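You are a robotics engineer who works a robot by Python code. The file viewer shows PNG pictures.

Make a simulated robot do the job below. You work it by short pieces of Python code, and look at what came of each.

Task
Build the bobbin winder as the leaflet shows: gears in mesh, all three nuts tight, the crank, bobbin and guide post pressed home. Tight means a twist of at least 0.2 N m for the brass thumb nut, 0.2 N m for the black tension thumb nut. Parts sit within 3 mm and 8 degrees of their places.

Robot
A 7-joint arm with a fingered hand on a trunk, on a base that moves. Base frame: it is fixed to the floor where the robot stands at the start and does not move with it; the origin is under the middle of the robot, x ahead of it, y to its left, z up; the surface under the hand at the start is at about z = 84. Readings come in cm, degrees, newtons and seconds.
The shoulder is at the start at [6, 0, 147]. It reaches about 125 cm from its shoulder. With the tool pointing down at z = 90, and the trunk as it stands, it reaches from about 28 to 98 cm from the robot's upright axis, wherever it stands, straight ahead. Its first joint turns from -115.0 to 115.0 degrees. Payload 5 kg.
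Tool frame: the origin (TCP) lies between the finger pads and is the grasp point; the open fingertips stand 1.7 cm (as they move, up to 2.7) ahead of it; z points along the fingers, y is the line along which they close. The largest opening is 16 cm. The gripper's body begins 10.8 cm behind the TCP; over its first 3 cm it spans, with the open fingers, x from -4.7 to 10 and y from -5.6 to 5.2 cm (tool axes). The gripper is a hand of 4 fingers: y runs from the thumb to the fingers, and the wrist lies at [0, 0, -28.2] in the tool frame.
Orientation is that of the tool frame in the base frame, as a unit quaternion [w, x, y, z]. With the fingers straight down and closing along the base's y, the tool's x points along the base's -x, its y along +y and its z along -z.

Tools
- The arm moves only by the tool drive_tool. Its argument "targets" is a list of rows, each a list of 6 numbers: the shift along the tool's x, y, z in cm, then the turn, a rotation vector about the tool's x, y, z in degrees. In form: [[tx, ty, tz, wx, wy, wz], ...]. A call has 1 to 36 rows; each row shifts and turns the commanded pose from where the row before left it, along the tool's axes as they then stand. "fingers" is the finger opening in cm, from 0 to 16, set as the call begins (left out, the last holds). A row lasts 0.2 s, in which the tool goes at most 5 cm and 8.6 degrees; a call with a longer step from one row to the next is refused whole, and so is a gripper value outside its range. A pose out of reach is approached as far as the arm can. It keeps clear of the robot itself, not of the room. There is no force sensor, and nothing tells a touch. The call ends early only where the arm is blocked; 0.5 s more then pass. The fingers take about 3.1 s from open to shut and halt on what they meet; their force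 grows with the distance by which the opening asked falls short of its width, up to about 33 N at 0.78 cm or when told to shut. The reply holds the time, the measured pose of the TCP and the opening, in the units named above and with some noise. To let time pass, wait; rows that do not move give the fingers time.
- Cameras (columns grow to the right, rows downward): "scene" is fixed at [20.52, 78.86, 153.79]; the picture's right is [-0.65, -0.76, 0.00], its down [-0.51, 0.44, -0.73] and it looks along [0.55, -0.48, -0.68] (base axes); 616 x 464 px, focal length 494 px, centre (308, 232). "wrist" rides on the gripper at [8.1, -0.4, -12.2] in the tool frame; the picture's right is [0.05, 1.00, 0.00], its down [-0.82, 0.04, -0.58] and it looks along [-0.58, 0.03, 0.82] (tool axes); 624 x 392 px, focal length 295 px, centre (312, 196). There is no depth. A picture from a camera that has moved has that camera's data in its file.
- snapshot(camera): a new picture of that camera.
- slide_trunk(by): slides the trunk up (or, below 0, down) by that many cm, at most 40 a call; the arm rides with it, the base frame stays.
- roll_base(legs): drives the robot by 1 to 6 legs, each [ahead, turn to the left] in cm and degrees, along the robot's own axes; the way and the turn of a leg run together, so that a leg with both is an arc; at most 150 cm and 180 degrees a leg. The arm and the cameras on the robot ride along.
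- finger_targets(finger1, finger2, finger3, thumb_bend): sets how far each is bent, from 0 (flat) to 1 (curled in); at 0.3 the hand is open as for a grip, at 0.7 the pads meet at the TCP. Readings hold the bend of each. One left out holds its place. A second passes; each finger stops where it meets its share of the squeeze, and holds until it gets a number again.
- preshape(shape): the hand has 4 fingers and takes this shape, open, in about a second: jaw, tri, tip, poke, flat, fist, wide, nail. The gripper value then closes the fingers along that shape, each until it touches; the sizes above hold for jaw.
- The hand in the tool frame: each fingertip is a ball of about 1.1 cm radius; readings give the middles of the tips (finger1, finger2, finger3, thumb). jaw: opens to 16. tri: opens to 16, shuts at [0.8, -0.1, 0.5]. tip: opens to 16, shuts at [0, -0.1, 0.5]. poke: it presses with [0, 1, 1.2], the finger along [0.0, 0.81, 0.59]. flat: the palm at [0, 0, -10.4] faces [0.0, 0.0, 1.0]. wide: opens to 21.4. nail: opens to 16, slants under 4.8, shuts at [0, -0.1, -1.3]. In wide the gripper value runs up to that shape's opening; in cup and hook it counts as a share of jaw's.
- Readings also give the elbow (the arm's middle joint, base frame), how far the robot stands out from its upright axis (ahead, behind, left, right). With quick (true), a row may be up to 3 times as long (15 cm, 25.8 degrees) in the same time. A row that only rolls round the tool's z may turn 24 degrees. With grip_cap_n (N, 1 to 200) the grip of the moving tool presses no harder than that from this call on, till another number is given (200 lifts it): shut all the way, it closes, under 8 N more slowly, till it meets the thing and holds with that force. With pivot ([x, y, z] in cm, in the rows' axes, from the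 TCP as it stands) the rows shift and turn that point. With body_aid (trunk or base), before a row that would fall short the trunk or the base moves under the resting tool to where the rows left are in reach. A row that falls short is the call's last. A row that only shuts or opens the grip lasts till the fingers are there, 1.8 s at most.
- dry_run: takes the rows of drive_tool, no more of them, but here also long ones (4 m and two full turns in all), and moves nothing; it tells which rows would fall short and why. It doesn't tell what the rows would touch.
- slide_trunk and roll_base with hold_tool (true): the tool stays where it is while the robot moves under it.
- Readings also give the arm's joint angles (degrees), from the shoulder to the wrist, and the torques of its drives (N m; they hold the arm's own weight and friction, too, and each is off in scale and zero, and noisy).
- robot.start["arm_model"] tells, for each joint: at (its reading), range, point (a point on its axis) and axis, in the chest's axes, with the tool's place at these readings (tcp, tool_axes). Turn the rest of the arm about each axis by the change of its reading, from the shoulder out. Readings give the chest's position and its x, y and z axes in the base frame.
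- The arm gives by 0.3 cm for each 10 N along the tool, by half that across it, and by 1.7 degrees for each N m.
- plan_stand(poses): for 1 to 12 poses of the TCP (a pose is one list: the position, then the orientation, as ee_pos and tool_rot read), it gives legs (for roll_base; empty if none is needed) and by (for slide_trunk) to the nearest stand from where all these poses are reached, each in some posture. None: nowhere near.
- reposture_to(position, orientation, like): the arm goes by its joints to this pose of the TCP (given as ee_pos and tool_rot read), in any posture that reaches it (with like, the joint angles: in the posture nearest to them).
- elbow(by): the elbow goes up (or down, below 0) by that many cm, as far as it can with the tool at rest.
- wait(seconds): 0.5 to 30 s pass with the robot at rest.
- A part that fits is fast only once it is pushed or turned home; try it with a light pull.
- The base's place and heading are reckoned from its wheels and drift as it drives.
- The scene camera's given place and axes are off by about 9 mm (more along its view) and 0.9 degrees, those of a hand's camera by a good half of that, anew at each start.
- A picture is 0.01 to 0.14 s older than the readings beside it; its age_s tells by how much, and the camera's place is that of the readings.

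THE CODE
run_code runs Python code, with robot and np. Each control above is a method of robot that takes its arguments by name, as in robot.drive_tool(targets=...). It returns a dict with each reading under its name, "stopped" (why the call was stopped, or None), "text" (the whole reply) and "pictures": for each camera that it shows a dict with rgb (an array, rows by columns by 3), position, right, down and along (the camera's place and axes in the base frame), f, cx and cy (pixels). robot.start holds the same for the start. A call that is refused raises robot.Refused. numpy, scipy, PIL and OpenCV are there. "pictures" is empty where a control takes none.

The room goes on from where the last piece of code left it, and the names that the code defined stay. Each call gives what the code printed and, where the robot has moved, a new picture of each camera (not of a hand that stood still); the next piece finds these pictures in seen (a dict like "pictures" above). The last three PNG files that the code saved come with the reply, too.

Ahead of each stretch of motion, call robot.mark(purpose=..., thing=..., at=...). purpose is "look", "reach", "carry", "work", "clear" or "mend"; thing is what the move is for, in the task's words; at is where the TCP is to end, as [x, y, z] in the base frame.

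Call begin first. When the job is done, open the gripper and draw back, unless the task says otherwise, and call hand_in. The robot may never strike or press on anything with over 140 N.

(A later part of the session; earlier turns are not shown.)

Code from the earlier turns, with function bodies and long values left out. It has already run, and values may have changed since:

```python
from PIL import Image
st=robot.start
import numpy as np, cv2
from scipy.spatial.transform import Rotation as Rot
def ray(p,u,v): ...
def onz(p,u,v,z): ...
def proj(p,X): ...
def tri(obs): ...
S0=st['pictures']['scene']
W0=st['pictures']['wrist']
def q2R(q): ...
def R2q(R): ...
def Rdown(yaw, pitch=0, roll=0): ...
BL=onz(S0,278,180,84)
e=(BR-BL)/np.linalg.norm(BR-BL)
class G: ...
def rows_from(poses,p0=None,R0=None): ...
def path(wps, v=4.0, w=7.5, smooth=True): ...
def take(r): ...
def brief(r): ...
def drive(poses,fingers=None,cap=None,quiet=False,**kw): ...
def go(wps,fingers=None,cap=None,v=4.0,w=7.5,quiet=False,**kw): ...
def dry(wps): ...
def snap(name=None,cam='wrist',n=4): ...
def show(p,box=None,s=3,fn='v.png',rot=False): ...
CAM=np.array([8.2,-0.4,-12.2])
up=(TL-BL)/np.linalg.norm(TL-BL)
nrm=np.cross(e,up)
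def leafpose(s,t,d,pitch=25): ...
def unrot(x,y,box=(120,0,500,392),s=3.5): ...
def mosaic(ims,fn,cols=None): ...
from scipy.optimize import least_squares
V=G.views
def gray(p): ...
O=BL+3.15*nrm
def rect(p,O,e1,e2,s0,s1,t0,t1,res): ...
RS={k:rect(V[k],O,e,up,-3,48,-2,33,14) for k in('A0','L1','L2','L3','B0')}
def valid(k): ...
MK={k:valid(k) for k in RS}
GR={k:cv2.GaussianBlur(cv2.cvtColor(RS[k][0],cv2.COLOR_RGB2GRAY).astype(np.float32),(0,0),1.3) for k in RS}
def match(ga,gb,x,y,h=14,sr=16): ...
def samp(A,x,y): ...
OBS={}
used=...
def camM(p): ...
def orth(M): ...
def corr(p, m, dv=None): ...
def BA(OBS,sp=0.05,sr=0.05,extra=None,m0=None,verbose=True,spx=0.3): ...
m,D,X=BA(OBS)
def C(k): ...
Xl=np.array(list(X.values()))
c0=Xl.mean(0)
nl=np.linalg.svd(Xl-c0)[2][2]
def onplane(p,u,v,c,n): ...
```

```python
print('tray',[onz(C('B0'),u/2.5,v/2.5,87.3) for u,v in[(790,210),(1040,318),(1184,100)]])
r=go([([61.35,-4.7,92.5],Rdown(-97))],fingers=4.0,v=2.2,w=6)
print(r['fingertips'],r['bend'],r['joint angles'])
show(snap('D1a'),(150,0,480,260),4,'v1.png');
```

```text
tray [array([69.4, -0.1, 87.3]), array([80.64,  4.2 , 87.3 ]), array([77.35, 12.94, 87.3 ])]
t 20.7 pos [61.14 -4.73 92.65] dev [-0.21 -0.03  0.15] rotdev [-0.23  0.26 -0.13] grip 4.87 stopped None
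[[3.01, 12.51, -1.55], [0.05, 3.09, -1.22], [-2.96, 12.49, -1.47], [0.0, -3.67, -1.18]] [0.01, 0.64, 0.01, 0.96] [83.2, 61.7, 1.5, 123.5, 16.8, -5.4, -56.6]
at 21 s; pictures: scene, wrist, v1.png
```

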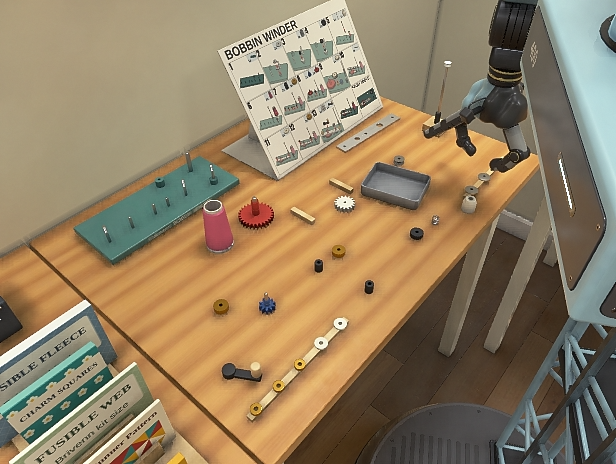

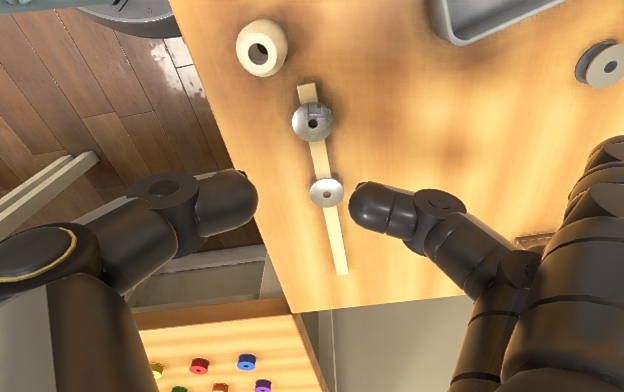

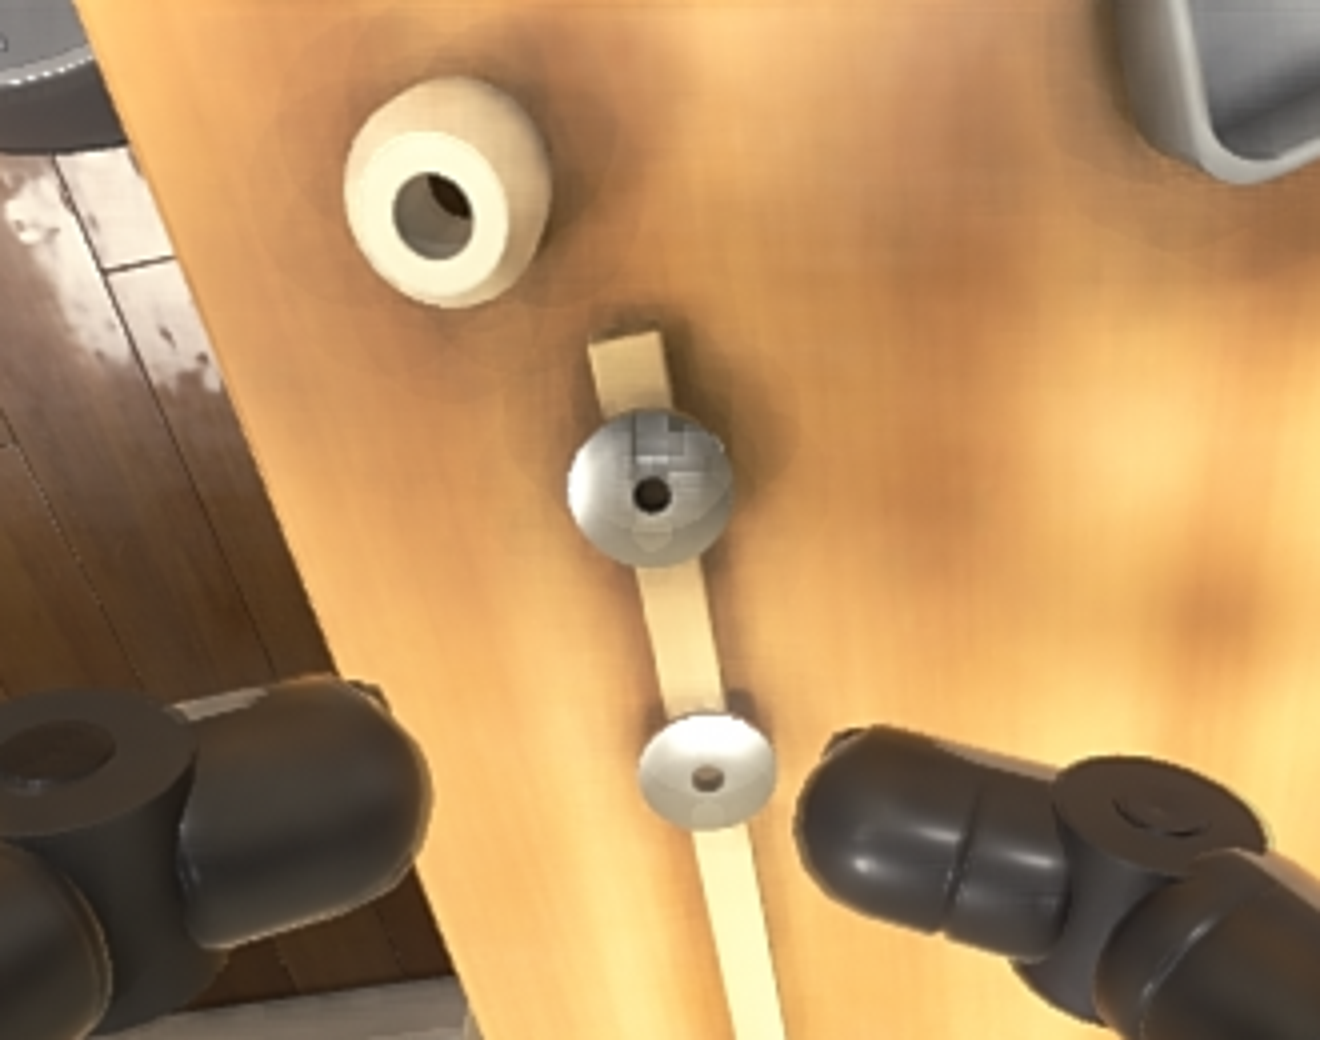

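```python
from scipy.ndimage import map_coordinates, gaussian_filter1d
def sampl(p,uv):
    im=p['rgb'].astype(np.float32)
    return np.stack([map_coordinates(im[...,c],[uv[...,1]-0.5,uv[...,0]-0.5],order=1,mode='nearest') for c in range(3)],-1)
def edges(p,uv,nv,w):
    s=np.arange(-w-1,w+1.01,0.25);P=uv[:,None]+s[None,:,None]*nv[:,None];I=sampl(p,P)
    g=np.linalg.norm(gaussian_filter1d(I,2.2,axis=1,order=1),axis=2)*4
    g2=g*np.exp(-0.5*(s/(1.6*w))**2);g2[:,:4]=0;g2[:,-4:]=0;j=g2.argmax(1);i=np.arange(len(uv))
    a,b,c=g[i,j-1],g[i,j],g[i,j+1];o=np.clip((c-a)/2/np.maximum(2*b-a-c,1e-6),-1,1)
    return uv+(s[j]+o*0.25)[:,None]*nv,b
def circ(c,r,th,Rm=None):
    d=np.c_[np.cos(th),np.sin(th),0*th]*r
    return np.array(c)+(d if Rm is None else d@Rm.T)
def cuv(p,c,r,th,Rm=None):
    uv=proj(p,circ(c,r,th,Rm));t=proj(p,circ(c,r,th+1e-3,Rm))-uv;t/=np.linalg.norm(t,axis=1)[:,None];n=np.c_[t[:,1],-t[:,0]]
    n*=np.sign(np.sum(n*(uv-proj(p,c)),1))[:,None];return uv,n
def arcs(p,c,arc,N=72):
    # arc: list of (a0,a1) in degrees, 0 = the side facing the camera; 180 = far side
    d=p['position']-np.array(c);a0=np.arctan2(d[1],d[0])
    arc=arc or [(0,359)]
    return np.concatenate([a0+np.radians(np.arange(a,b+0.01,360/N)) for a,b in arc])
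def fitc(ps,c,r,fix='',arc=None,ws=(3,1.5,1),gmin=6,quiet=False):
    ps=ps if isinstance(ps,list) else [ps];x=np.r_[c,r].astype(float);fr=[i for i,k in enumerate('xyzr') if k not in fix]
    for w in ws:
        E=[]
        for p in ps:
            th=arcs(p,x[:3],arc);uv,n=cuv(p,x[:3],x[3],th);ed,g=edges(p,uv,n,w)
            ok=(g>gmin)&(ed[:,0]>1)&(ed[:,1]>1)&(ed[:,0]<p['rgb'].shape[1]-1)&(ed[:,1]<p['rgb'].shape[0]-1);E.append((p,th[ok],ed[ok],n[ok]))
        def f(y):
            z=x.copy();z[fr]=y;return np.concatenate([np.sum((proj(p,circ(z[:3],z[3],th))-ed)*n,1) for p,th,ed,n in E])
        s=least_squares(f,x[fr],loss='cauchy',f_scale=0.3);x[fr]=s.x
    if not quiet:print('c',np.round(x[:3],3).tolist(),'r %.3f'%x[3],'med %.2f'%np.median(np.abs(s.fun)),'n',len(s.fun))
    return x
def over(p,cs=(),pts=(),box=None,s=6,pad=25):
    th=np.radians(np.arange(0,361,6));U=[proj(p,circ(c[:3],c[3],th)) for c in cs]+[proj(p,np.array(q))[None] for q in pts]
    if box is None:
        A=np.concatenate(U);box=tuple(int(v) for v in np.r_[A.min(0)-pad,A.max(0)+pad])
    im=np.array(Image.fromarray(p['rgb']).crop(box).resize((int((box[2]-box[0])*s),int((box[3]-box[1])*s)),Image.BICUBIC))
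    for u in U:
        q=((u-box[:2])*s-0.5)
        for a in q[::1 if len(q)==1 else 2]:
            if len(q)==1: cv2.drawMarker(im,tuple(int(round(v)) for v in a),(255,0,255),cv2.MARKER_CROSS,13,1)
            else: cv2.circle(im,tuple(int(round(v)) for v in a),1,(0,255,0),-1)
    G.box=box;return Image.fromarray(im)
pB,pD=C('B0'),C('D1a')
h1,_=tri([(pB,570/2.5,142/2.5),(pD,150+652/4,494/4)]);h2,_2=tri([(pB,508/2.5,260/2.5),(pD,150+707/4,778/4)]);print(h1,_,h2,_2)
a1=fitc([pB,pD],h1,0.33,ws=(1.5,1));b1=fitc([pB,pD],h1-[0,0,.3],1.45)
a2=fitc([pB,pD],h2,0.33,ws=(1.5,1));b2=fitc([pB,pD],h2-[0,0,.3],1.45)
for a_,b_ in[((417,412),(337,274.5)),((437,422),(347.5,273.5)),((594,76),(150+590/4,345/4)),((615,92),(150+660/4,331/4))]:
    print(tri([(pB,a_[0]/2.5,a_[1]/2.5),(pD,*b_)]))
mosaic([over(pB,[a1,b1,a2,b2],s=7,pad=20),over(pD,[a1,b1,a2,b2],s=6,pad=25)],'v1.png')
```

```text
[61.35 -5.01 84.31] [array([0.8, 0.2]), array([-0.9,  0.6])] [ 62.1  -11.17  84.42] [array([0.5, 0.2]), array([-0.6,  0.2])]
c [61.414, -4.968, 84.391] r 0.333 med 0.21 n 144
c [61.392, -5.13, 83.868] r 1.499 med 0.50 n 144
c [62.159, -11.175, 84.425] r 0.338 med 0.22 n 144
c [62.155, -11.123, 84.379] r 1.459 med 0.27 n 144
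(array([ 62.84, -21.85,  83.96]), [array([-0.1, -0. ]), array([ 0.1, -0. ])])
(array([ 63.92, -21.5 ,  84.18]), [array([-0., -0.]), array([ 0., -0.])])
(array([60.55, -2.41, 83.97]), [array([-0.1, -0. ]), array([ 0.1, -0.1])])
(array([61.72, -1.57, 86.9 ]), [array([ 0.6, -0.2]), array([-0.4,  1. ])])
at 21 s; pictures: v1.png
```

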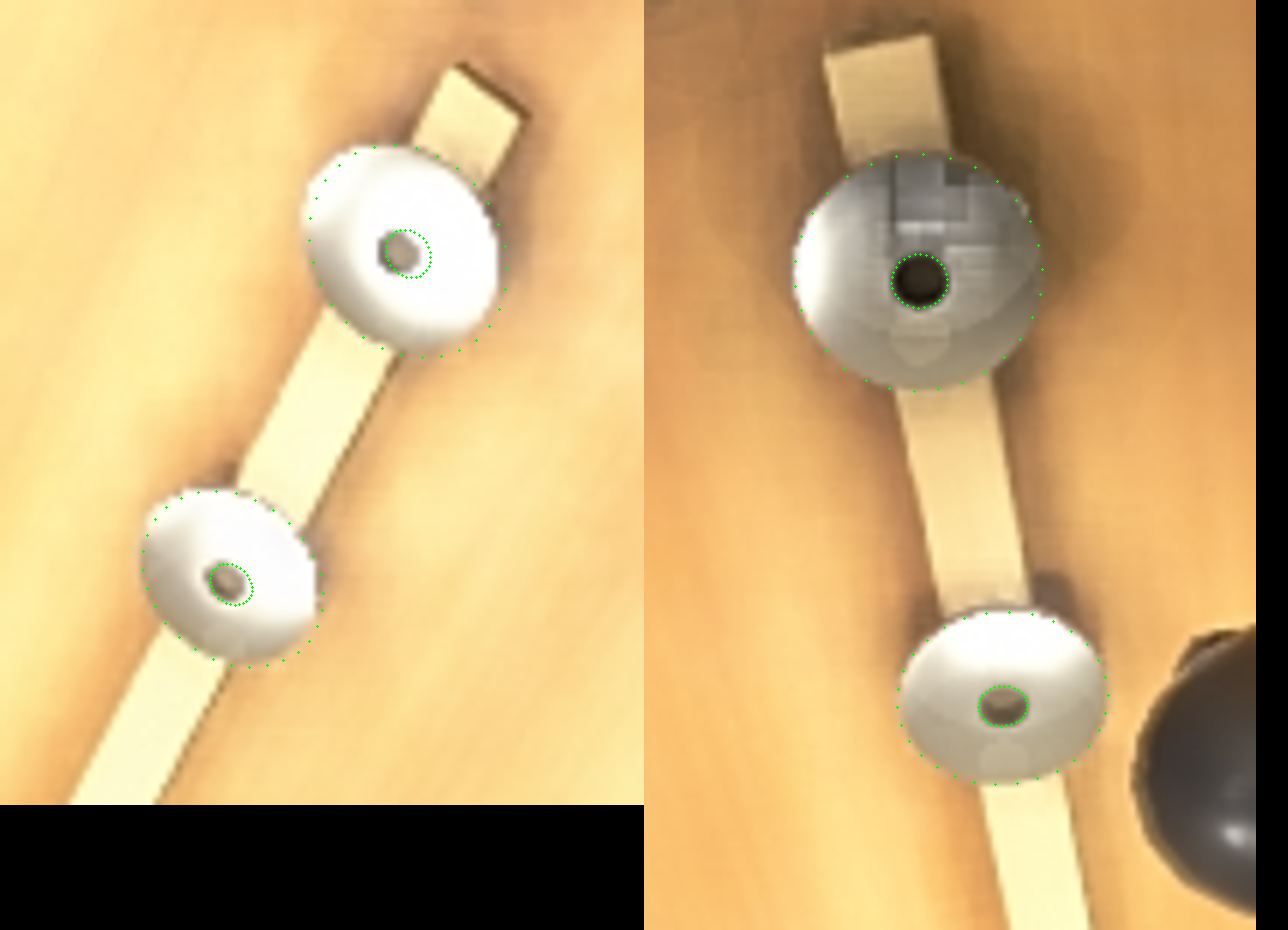

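```python
sc=snap('S',cam='scene',n=6)
V['S']=dict(S0)   # start picture: nothing hidden by the hand
V['S']['rgb']=S0['rgb']
G.sd=np.zeros(6)
def corrS(p,dv):
    M=Rot.from_rotvec(dv[3:],degrees=True).as_matrix()@orth(camM(p));return dict(p,position=np.array(p['position'])+dv[:3],right=M[:,0],down=M[:,1],along=M[:,2])
def cam(k,m,d): return corrS(V[k],d) if k=='S' else corr(V[k],m,d)
def BA(OBS,sp=0.05,sr=0.05,extra=None,verbose=True,spx=0.3,show_=True):
    names=list(OBS);vs=sorted({k for o in OBS.values() for k in o})
    D0=np.array([G.sd if k=='S' else np.zeros(6) for k in vs])
    X0=np.array([tri([(cam(k,G.m,D0[vs.index(k)]),*uv[:2]) for k,uv in OBS[n].items()])[0] for n in names])
    idx={k:([i for i,n in enumerate(names) if k in OBS[n]],np.array([(tuple(OBS[n][k])+(spx,))[:3] for n in names if k in OBS[n]])) for k in vs}
    SP=np.array([[1.5]*3+[1.2]*3 if k=='S' else [sp]*3+[sr]*3 for k in vs])
    def unpack(x): return x[:7],x[7:7+6*len(vs)].reshape(-1,6),x[7+6*len(vs):].reshape(-1,3)
    def fun(x):
        m,D,X=unpack(x);res=[]
        for k,d in zip(vs,D): res.append(((proj(cam(k,m,d),X[idx[k][0]])-idx[k][1][:,:2])/idx[k][1][:,2:]).ravel())
        res+=[m[:3]/0.35,m[3:6]/0.4,m[6:]/0.0005,(D/SP).ravel()]
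        if extra:res.append(extra(m,dict(zip(names,X))))
        return np.concatenate(res)
    s=least_squares(fun,np.r_[G.m,D0.ravel(),X0.ravel()],loss='soft_l1',f_scale=2.0,x_scale='jac',max_nfev=30)
    m,D,X=unpack(s.x);Cv=np.linalg.inv(s.jac.T@s.jac);sd=np.sqrt(np.diag(Cv));SX=sd[7+6*len(vs):].reshape(-1,3)
    print('mount',np.round(m,3).tolist(),'sd',np.round(sd[:7],3).tolist())
    if verbose:
        for k,d in zip(vs,D): print(k,np.round(d,2).tolist(),'n',len(idx[k][0]))
    if show_:
        for i,n in enumerate(names):
            if not n.startswith('lf') and (show_ is True or n in show_):
                print(n,np.round(X[i],2),'sd',SX[i],'maxres %.1f'%max(np.abs(proj(cam(k,m,D[vs.index(k)]),X[i])-uv[:2]).max() for k,uv in OBS[n].items()))
    G.m=m;G.D=dict(zip(vs,D));G.X=dict(zip(names,X))
    if 'S' in vs:G.sd=G.D['S']
def C(k):
    if isinstance(k,str): return cam(k,G.m,G.D.get(k,np.zeros(6)))
    return corrS(k,G.sd) if k['rgb'].shape[0]==464 else corr(k,G.m)
G.D={}
def m2d(k,u,v,z,r,arc=None,ws=(2,1,1),fix='z',**kw):
    p=C(k);x=fitc(p,onz(p,u,v,z),r,fix=fix,arc=arc,ws=ws,quiet=True,**kw);return tuple(proj(p,x[:3]))
# thin out the leaflet points
keep=[n for i,n in enumerate(OBS) if n.startswith('lf') and ('A0' in OBS[n] or ('B0' in OBS[n] and i%2==0) or i%5==0)]
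OBS={n:OBS[n] for n in keep};print(len(OBS))
ims=[show(V['S'],b,8) for b in[(385,145,505,215),(330,105,450,175),(175,140,295,210),(90,170,210,240)]]
mosaic(ims,'v2.png',2)
```

```text
38
at 21 s; pictures: v.png, v2.png
```

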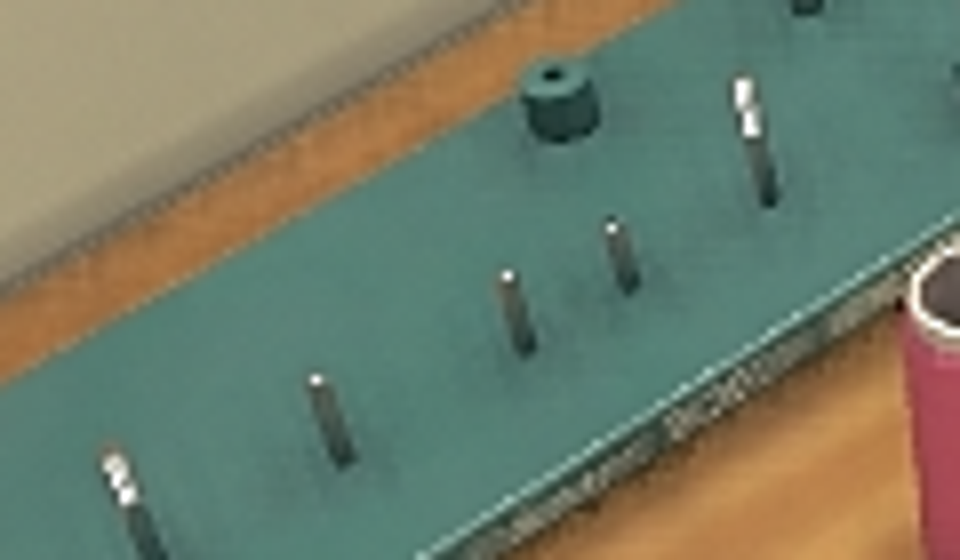

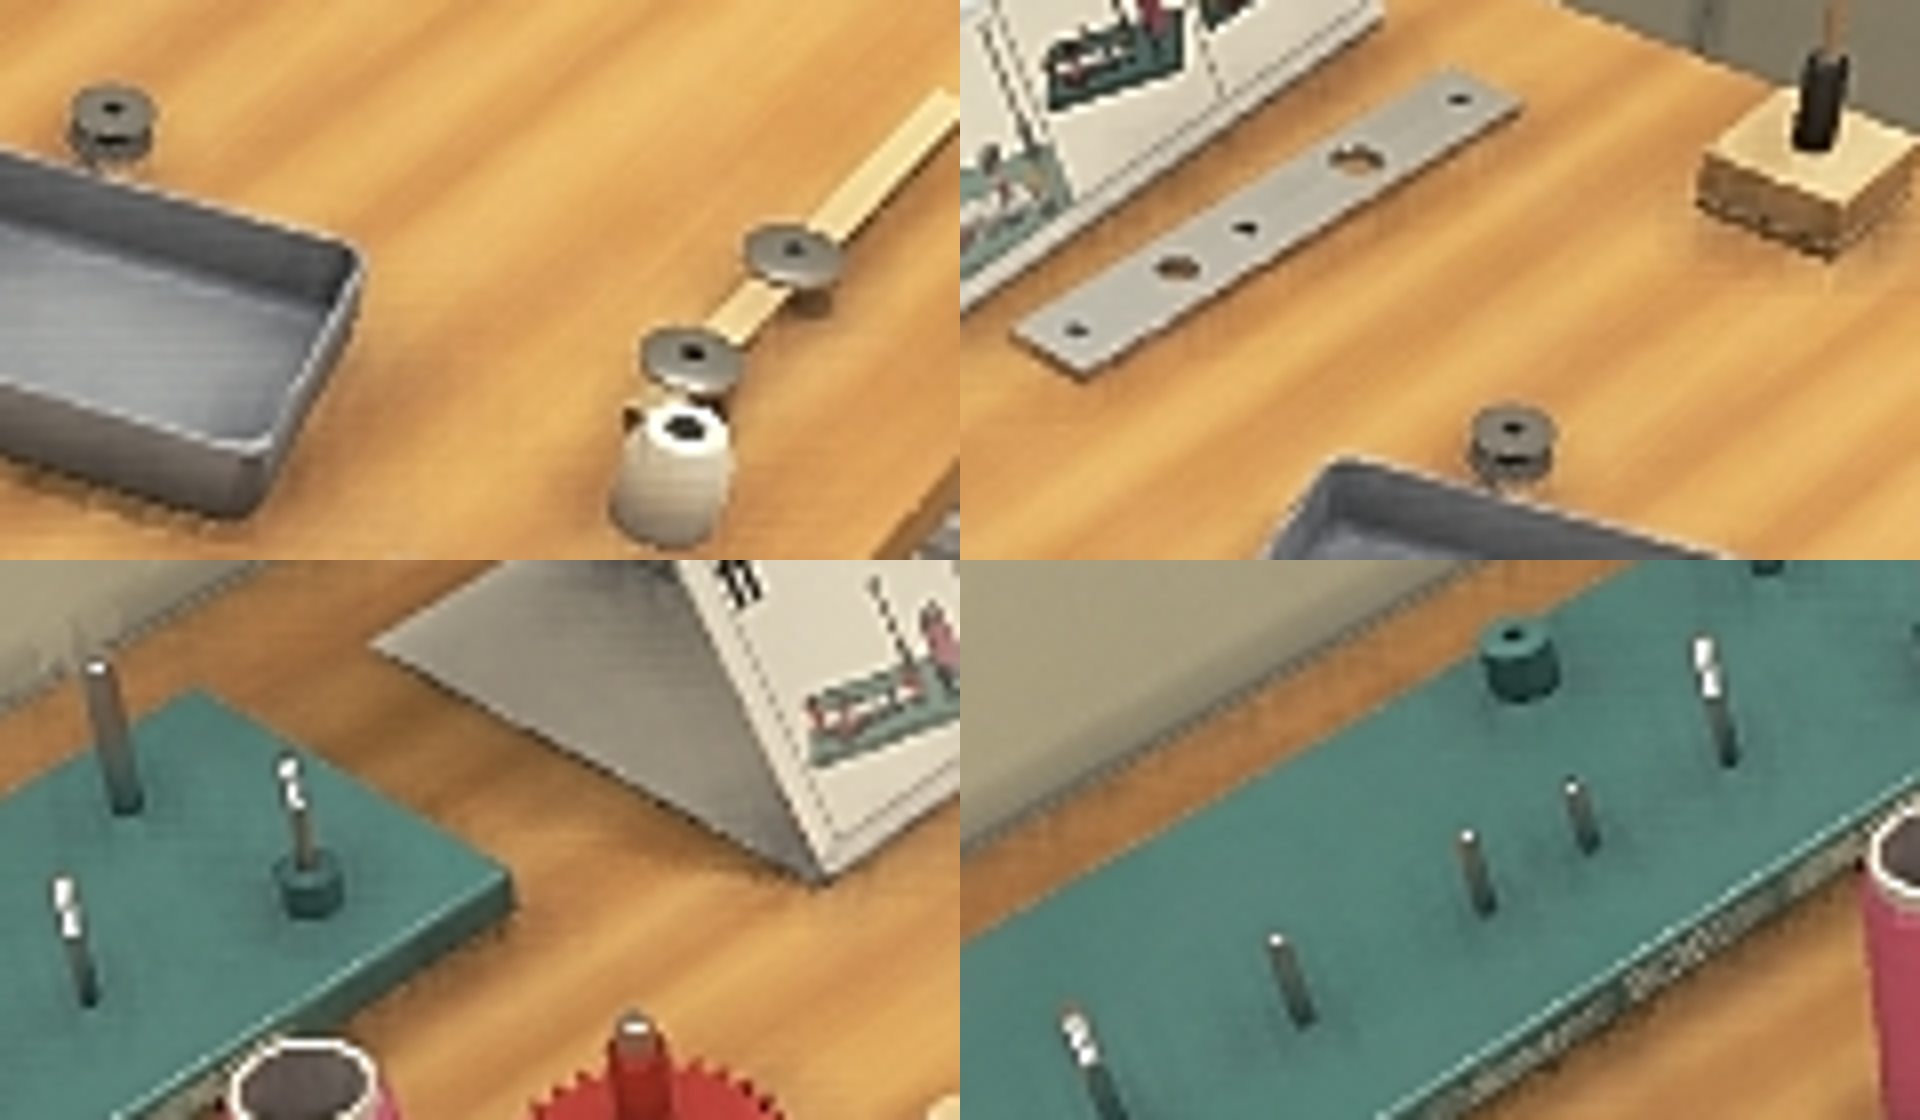

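```python
def show(p,box=None,s=3,fn=None,rot=False):
    im=Image.fromarray(p['rgb'] if isinstance(p,dict) else p)
    if box: im=im.crop(box)
    im=im.resize((int(im.width*s),int(im.height*s)),Image.BICUBIC)
    if rot: im=im.rotate(180)
    if fn: im.save(fn)
    return im
def ob(n,**kw): OBS.setdefault(n,{}).update(kw)
ob('d1',S=(471.6,189.1,.4),B0=m2d('B0',228,56.8,84.6,.33),D1a=m2d('D1a',313,123.5,84.6,.33))
ob('d2',S=(484.1,176,.4),B0=m2d('B0',203.2,104,84.6,.33),D1a=m2d('D1a',326.8,194.5,84.6,.33))
ob('bob',S=(399.1,158.5,.4),B0=m2d('B0',363.2,152,85.5,.3),D1a=m2d('D1a',610,66,85.5,.3))
ob('holder',S=(470.5,198.5,.4),D1a=m2d('D1a',258.3,53.8,87,.6))
for i,(s_,b_,r_) in enumerate([((344.5,146.25),(1135,462),.35),((357.25,138.5),(1064,513),.7),((365.75,133.6),(1018,547),.35),((379.6,124.9),(947,597),.8),((392.6,117.4),(886,643),.35)]):
    ob('bar%d'%i,S=s_+(.4,),B0=(b_[0]/2.5,b_[1]/2.5,.4))
ob('posttop',S=(447.7,62.7,.6),B0=(276,350,.6))
ob('spool',S=(187.1,153.25,.4),A0=(170.6,216.4,.4));ob('socket',S=(159.1,179.5,.4),A0=(227,228,.4))
ob('pinB',S=(166.4,198.6,.4),A0=(266.2,207.8,.4));ob('pinW',S=(153.5,204.5,.4),A0=(286.2,219.4,.4));ob('pinR',S=(129.5,217.5,.4),A0=(317.8,235.4,.4))
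ob('redtop',S=(254.4,198.4,.4),A0=(239.4,73,.4));ob('cone',S=(213,205.7,.4),A0=(324,140.4,.4))
ob('railA',B0=(417/2.5,412/2.5,.5),D1a=(337,274.5,.5));ob('railB',B0=(437/2.5,422/2.5,.5),D1a=(347.5,273.5,.5))
BA(OBS,verbose=False,show_=False)
# leaflet features in the scene picture
Xl=np.array([x for n,x in G.X.items() if n.startswith('lf')]);c0=Xl.mean(0);nl=np.linalg.svd(Xl-c0)[2][2];nl*=np.sign(nl[2])
e1=np.cross([0,0,1],nl);e1/=np.linalg.norm(e1);e2=np.cross(nl,e1)
RS2={k:rect(C(k),c0,e1,e2,-28,28,-16,22,10) for k in('S','L1','L2','L3')}
GR2={k:cv2.GaussianBlur(cv2.cvtColor(RS2[k][0],cv2.COLOR_RGB2GRAY).astype(np.float32),(0,0),1.2 if k=='S' else 2.0) for k in RS2}
cnt=0
for n,x in G.X.items():
    if not n.startswith('lf'):continue
    k=[k for k in('L2','L3','L1') if k in OBS[n]][0]
    px,py=((x-c0)@e1+28)*10,((x-c0)@e2+16)*10;ix,iy=int(round(px)),int(round(py))
    q=match(GR2[k],GR2['S'],ix,iy,h=14,sr=10)
    if q: q=(q[0]+px-ix,q[1]+py-iy);OBS[n]['S']=(samp(RS2['S'][1],*q),samp(RS2['S'][2],*q),0.4);cnt+=1
print(cnt)
BA(OBS)
```

```text
mount [0.014, 0.089, 0.411, 0.005, 0.408, -0.348, 0.0] sd [0.103, 0.151, 0.161, 0.124, 0.111, 0.125, 0.0]
33
mount [0.11, 0.083, 0.414, -0.047, 0.382, -0.415, 0.0] sd [0.088, 0.145, 0.157, 0.116, 0.106, 0.117, 0.0]
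A0 [-0.02, 0.01, -0.01, 0.01, 0.01, -0.0] n 16
B0 [0.02, 0.03, -0.07, 0.02, 0.01, -0.01] n 26
D1a [-0.01, -0.0, 0.02, -0.01, 0.01, 0.04] n 6
L1 [0.02, 0.03, -0.02, 0.04, 0.02, -0.03] n 19
L2 [-0.03, -0.06, 0.01, -0.01, -0.01, 0.0] n 29
L3 [0.02, -0.01, 0.06, -0.02, -0.02, 0.0] n 24
S [1.63, -1.59, -0.42, 1.29, -0.01, -1.2] n 50
d1 [61.56 -4.66 85.38] sd [0.09 0.1  0.28] maxres 0.3
d2 [ 62.29 -10.62  85.35] sd [0.1  0.14 0.27] maxres 0.3
bob [79.92 -2.29 85.2 ] sd [0.13 0.07 0.25] maxres 0.2
holder [58.91  0.11 87.06] sd [0.08 0.07 0.27] maxres 0.1
bar0 [92.81  2.93 84.73] sd [0.17 0.09 0.25] maxres 0.1
bar1 [92.91 -1.69 84.83] sd [0.19 0.11 0.27] maxres 0.2
bar2 [93.17 -5.03 84.72] sd [0.2  0.13 0.28] maxres 0.0
bar3 [ 93.27 -10.45  84.83] sd [0.24 0.17 0.31] maxres 0.3
bar4 [ 93.62 -15.84  84.77] sd [0.28 0.23 0.34] maxres 0.1
posttop [ 82.94 -20.29 101.96] sd [0.91 1.27 0.8 ] maxres 0.1
spool [108.61  36.75  90.83] sd [0.23 0.14 0.29] maxres 0.1
socket [108.74  44.51  87.55] sd [0.21 0.15 0.28] maxres 0.1
pinB [101.45  46.88  87.9 ] sd [0.17 0.14 0.27] maxres 0.1
pinW [100.89  50.09  88.56] sd [0.16 0.15 0.26] maxres 0.1
pinR [100.38  55.61  88.67] sd [0.16 0.16 0.26] maxres 0.1
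redtop [87.48 34.44 89.35] sd [0.1  0.1  0.28] maxres 0.2
cone [86.14 44.53 94.17] sd [0.09 0.11 0.26] maxres 0.1
railA [ 63.01 -21.39  84.41] sd [0.12 0.34 0.37] maxres 0.4
railB [ 64.07 -21.07  84.61] sd [0.13 0.33 0.36] maxres 0.4
at 21 s; pictures: none, as the robot has not moved
```

```python
A=[];Bm=[]
for k,p in V.items():
    rd=p.get('read') or {}
    if 'ee_pos' in rd and k!='S':
        R=q2R(rd['tool_rot']);A.append(R.T@(p['position']-rd['ee_pos']));Bm.append(R.T@orth(camM(p)));print(k,np.round(A[-1],3),np.round(Rot.from_matrix(Bm[-1]).as_rotvec(degrees=True),2))
R=q2R(st['tool_rot']);print(R.T@(W0['position']-st['ee_pos']))
G.camt=np.mean(A,0);G.camR=Rot.from_matrix(np.array(Bm)).mean().as_matrix();print(G.camt,G.camR)
def toolcam(p):
    M=G.camR;return corr(dict(p,position=G.camt,right=M[:,0],down=M[:,1],along=M[:,2]),G.m)
def onx(p,u,v,x):
    d=ray(p,u,v);return p['position']+d*(x-p['position'][0])/d[0]
pt=toolcam(V['D1a'])
def sph(p,c,r):
    d=np.array(c)-p['position'];L=np.linalg.norm(d);d/=L;a=np.cross(d,[0,1,0]);a/=np.linalg.norm(a);b=np.cross(d,a)
    th=np.radians(np.arange(0,360,12));return [np.array(c)+r*(np.cos(t)*a+np.sin(t)*b)-d*r*r/L for t in th]
ft=V['D1a']['read']['fingertips']
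im1=over(pt,pts=sph(pt,ft[1],1.1)+sph(pt,ft[3],1.1),box=(190,155,430,250),s=7)
print('nail',onx(pt,361,184,0.),onx(pt,361,184,.4),onx(pt,243,171,0),onx(pt,243,171,.4))
pt0=toolcam(V['B0']);ft=V['B0']['read']['fingertips']
im2=over(pt0,pts=sph(pt0,ft[1],1.1)+sph(pt0,ft[3],1.1),box=(60,125,560,225),s=3.36)
mosaic([im1,im2],'v1.png',1)
```

```text
L1 [  8.13  -0.44 -12.33] [-28.09 -26.65  83.94]
L2 [  8.23  -0.53 -12.21] [-27.98 -26.56  84.09]
L3 [  8.26  -0.5  -12.23] [-28.11 -26.56  84.09]
B0 [  8.    -0.64 -12.35] [-28.22 -26.59  83.95]
D1a [  7.97  -0.27 -12.05] [-28.23 -26.62  84.28]
[  8.18  -0.44 -12.21]
[  8.12  -0.48 -12.24] [[ 0.05 -0.82 -0.58]
 [ 1.    0.04  0.03]
 [-0.   -0.58  0.82]]
nail [0.   2.61 0.39] [ 0.4   2.46 -0.24] [ 0.   -3.35  1.06] [ 0.4  -3.2   0.39]
at 21 s; pictures: v1.png
```

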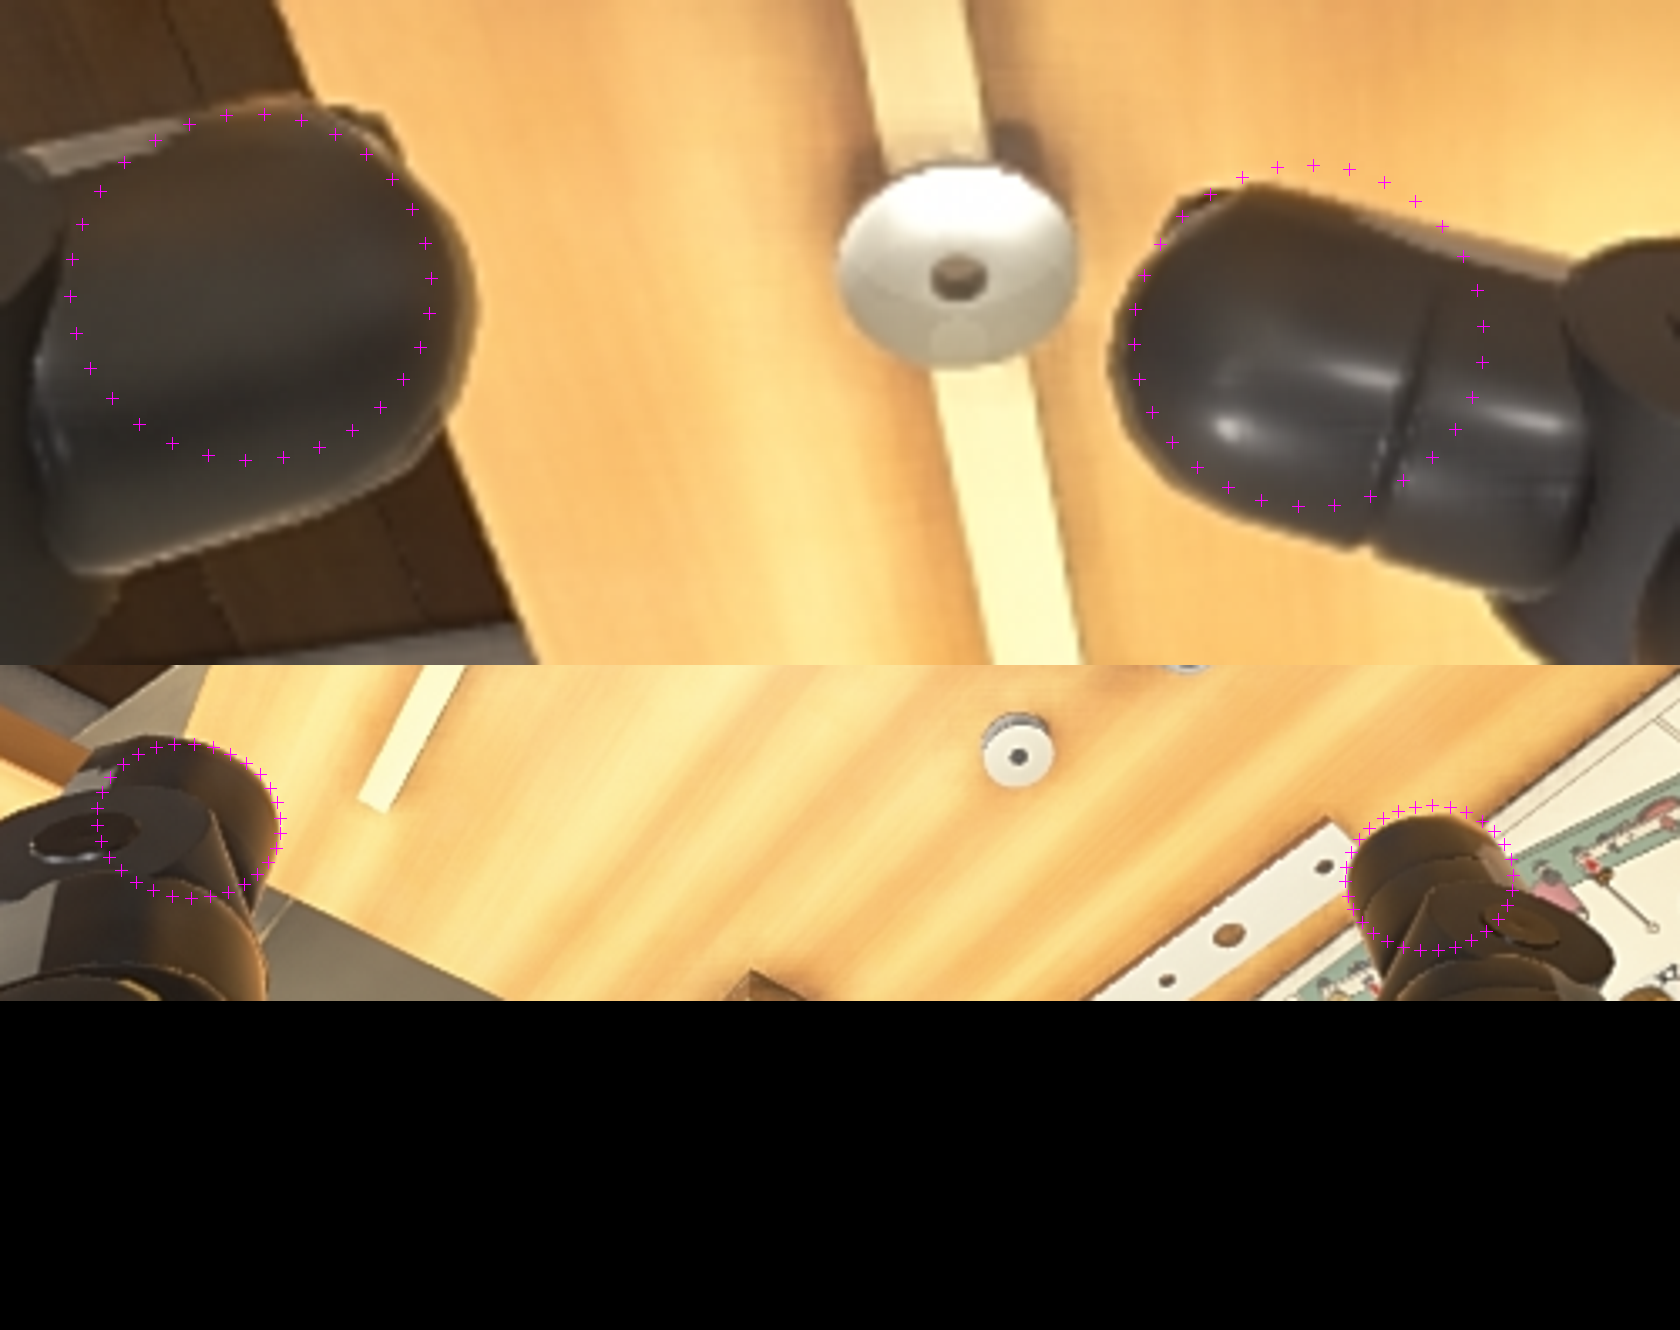

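```python
G.camt=np.array([8.13,-0.44,-12.22])
def tcp(p):
    R=orth(camM(p))@G.camR.T;return np.array(p['position'])-R@G.camt,R
def now():
    p=robot.snapshot(camera='wrist')['pictures']['wrist'];t,R=tcp(p);G.ap=t;G.aR=R;G.dev=t-G.p;return t,R
def brief(r):
    now();e=Rot.from_matrix(G.aR@G.R.T).as_rotvec(degrees=True)
    print('t',r['clock'],'tcp',G.ap,'dev',G.dev,'rot',e,'ee-dev',G.mp-G.p,'grip',r['grip_width'],r['stopped'] or '')
for k in V:
    if k!='S':t,R=tcp(V[k]);print(k,t-V[k]['cmd'][0],Rot.from_matrix(R@V[k]['cmd'][1].T).as_rotvec(degrees=True))
R=Rdown(-97);mid=R@np.array([0,-0.15,0])
r=go([(np.r_[G.X['d1'][:2],86.5]-mid-[-0.1,0,0.1],R)],v=2.0)
print(r['fingertips'],r['joint torques'])
p=snap('D1b');a=fitc(C(p),G.X['d1'],.31,fix='z',ws=(2,1));b=fitc(C(p),G.X['d1']-[0,0,.3],1.4,fix='z')
over(C(p),[a,b],box=(200,100,430,280),s=5).save('v1.png')
```

```text
A0 [-0.1  -0.08  0.1 ] [-0.16 -0.    0.01]
L1 [-0.06 -0.22 -0.18] [-0.13  0.15  0.07]
L2 [0.15 0.11 0.04] [-0.11  0.29  0.08]
L3 [-0.16  0.01 -0.3 ] [-0.02  0.23  0.12]
B0 [-0.06 -0.27  0.35] [-0.44 -0.13  0.07]
D1a [-0.06 -0.22 -0.01] [-0.3   0.15 -0.33]
t 22.4 tcp [61.72 -4.93 86.64] dev [-0.09 -0.25  0.24] rot [-0.19  0.25 -0.12] ee-dev [-0.05 -0.18  0.21] grip 3.94 
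[[3.01, 12.51, -1.55], [0.03, 2.95, -1.18], [-2.96, 12.49, -1.47], [0.0, -3.28, -1.38]] [-1.46, -40.3, 0.75, -0.97, -0.25, -0.42, 0.09]
c [61.486, -4.78, 85.382] r 0.329 med 0.07 n 72
c [61.475, -4.879, 85.082] r 1.438 med 0.16 n 72
at 22 s; pictures: scene, wrist, v1.png
```

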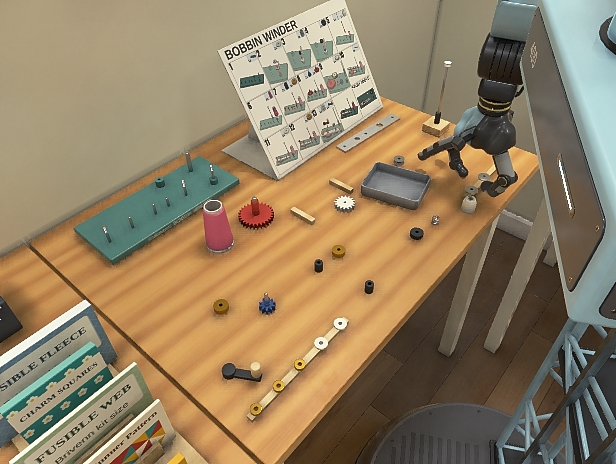

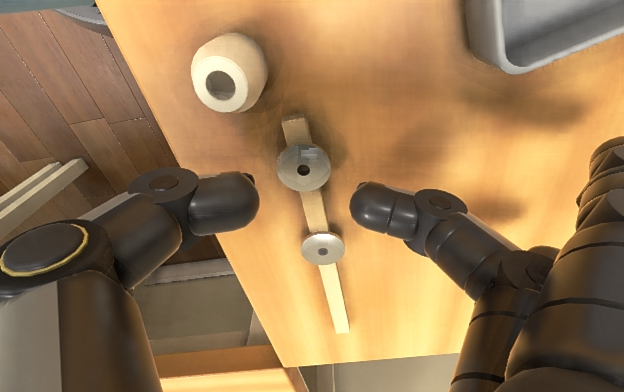

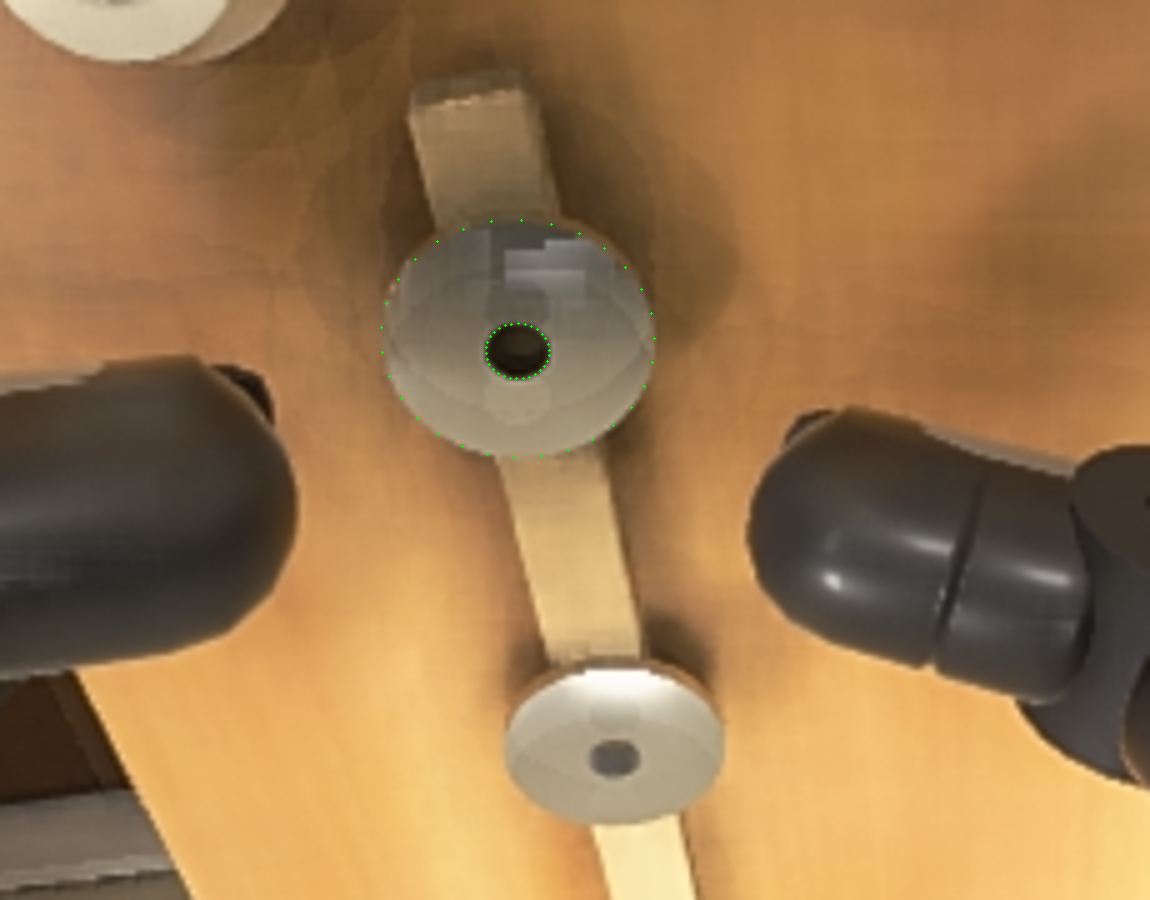

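```python
ob('d1',D1b=m2d('D1b',303.6,170.2,85.4,.33));ob('d2',D1b=m2d('D1b',323,251.6,85.4,.33));ob('holder',D1b=m2d('D1b',221,85.5,87.1,.6))
ob('railA',D1b=(336.5,334,.7));ob('railB',D1b=(350,333,.7))
BA(OBS,sp=0.07,sr=0.08,show_=['d1','d2','holder','bob','railA','railB','bar0','spool'])
pD,pE=C('D1a'),C('D1b')
print(onz(pE,200+415/5,100+112/5,85.0),onz(pE,200+420/5,100+85/5,84.4))
fitc(pE,G.X['d1']-[0,0,.15],1.4,fix='xy',arc=[(90,270)]);fitc(pE,G.X['d1']-[0,0,.3],1.4,fix='xy',arc=[(-90,90)]);
```

```text
mount [0.097, 0.08, 0.355, -0.083, 0.34, -0.39, 0.0] sd [0.095, 0.165, 0.188, 0.126, 0.132, 0.141, 0.0]
A0 [-0.02, 0.0, -0.02, 0.01, 0.01, 0.0] n 16
B0 [0.02, 0.04, -0.07, 0.04, 0.02, -0.02] n 26
D1a [-0.04, 0.01, 0.12, -0.05, 0.03, 0.11] n 6
D1b [0.03, -0.02, -0.1, 0.03, -0.0, -0.03] n 5
L1 [0.04, 0.03, -0.01, 0.04, 0.03, -0.04] n 19
L2 [-0.03, -0.06, 0.02, -0.0, -0.02, 0.01] n 29
L3 [0.01, -0.01, 0.07, -0.03, -0.03, 0.0] n 24
S [1.79, -1.66, -0.2, 1.32, 0.11, -1.22] n 50
d1 [61.51 -4.62 85.56] sd [0.1  0.1  0.29] maxres 0.2
d2 [ 62.24 -10.55  85.55] sd [0.11 0.13 0.28] maxres 0.2
bob [79.82 -2.24 85.39] sd [0.14 0.08 0.28] maxres 0.2
holder [58.86  0.15 87.26] sd [0.09 0.08 0.28] maxres 0.1
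bar0 [92.75  2.91 84.81] sd [0.17 0.1  0.29] maxres 0.1
spool [108.6   36.69  90.89] sd [0.25 0.16 0.32] maxres 0.1
railA [ 62.96 -20.87  85.05] sd [0.14 0.26 0.31] maxres 0.4
railB [ 64.02 -20.64  85.14] sd [0.14 0.25 0.3 ] maxres 0.7
[60.7  -2.25 85.  ] [60.71 -2.21 84.4 ]
c [61.509, -4.622, 85.436] r 1.394 med 0.08 n 37
c [61.509, -4.622, 85.138] r 1.371 med 0.20 n 35
at 22 s; pictures: none, as the robot has not moved
```

```python
pt=toolcam(V['D1b']);print(proj(pt,[0.03,2.95,-1.18]))
def rel(d,R=None,v=1.0): return (G.p+np.array(d,float),G.R if R is None else R,v)
def grip(w,cap=None,quiet=False):
    r=drive([(G.p.copy(),G.R.copy())],fingers=w,cap=cap,quiet=quiet);print('tips',r['fingertips'][1],r['fingertips'][3]);return r
r=go([rel([-0.08,0.27,-1.0]),rel([-0.08,0.27,-2.05],v=0.7)]);print(r['fingertips'],r['joint torques'])
p=snap('D1c')
r=grip(0,cap=5);print(r['joint torques'])
p2=snap('D1d')
mosaic([show(p,(200,130,430,260),5),show(p2,(200,130,430,260),5)],'v1.png',1)
```

```text
[372.75 202.79]
t 23.7 tcp [61.65 -4.62 84.34] dev [-0.07 -0.21 -0.01] rot [-0.27  0.26 -0.14] ee-dev [-0.18 -0.15 -0.03] grip 3.94 
[[3.01, 12.51, -1.55], [0.03, 2.95, -1.18], [-2.96, 12.49, -1.47], [0.0, -3.28, -1.38]] [-1.56, -41.52, 0.19, -0.94, -0.3, -0.37, 0.17]
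t 25.4 tcp [61.6  -4.6  84.49] dev [-0.13 -0.19  0.14] rot [-0.27  0.23 -0.13] ee-dev [-0.1  -0.12  0.09] grip 2.11 
tips [-0.04, 1.83, -1.25] [-0.08, -2.42, -1.5]
[-2.19, -40.53, 0.29, 0.38, -0.16, -0.3, 0.18]
at 25 s; pictures: scene, wrist, v1.png
```

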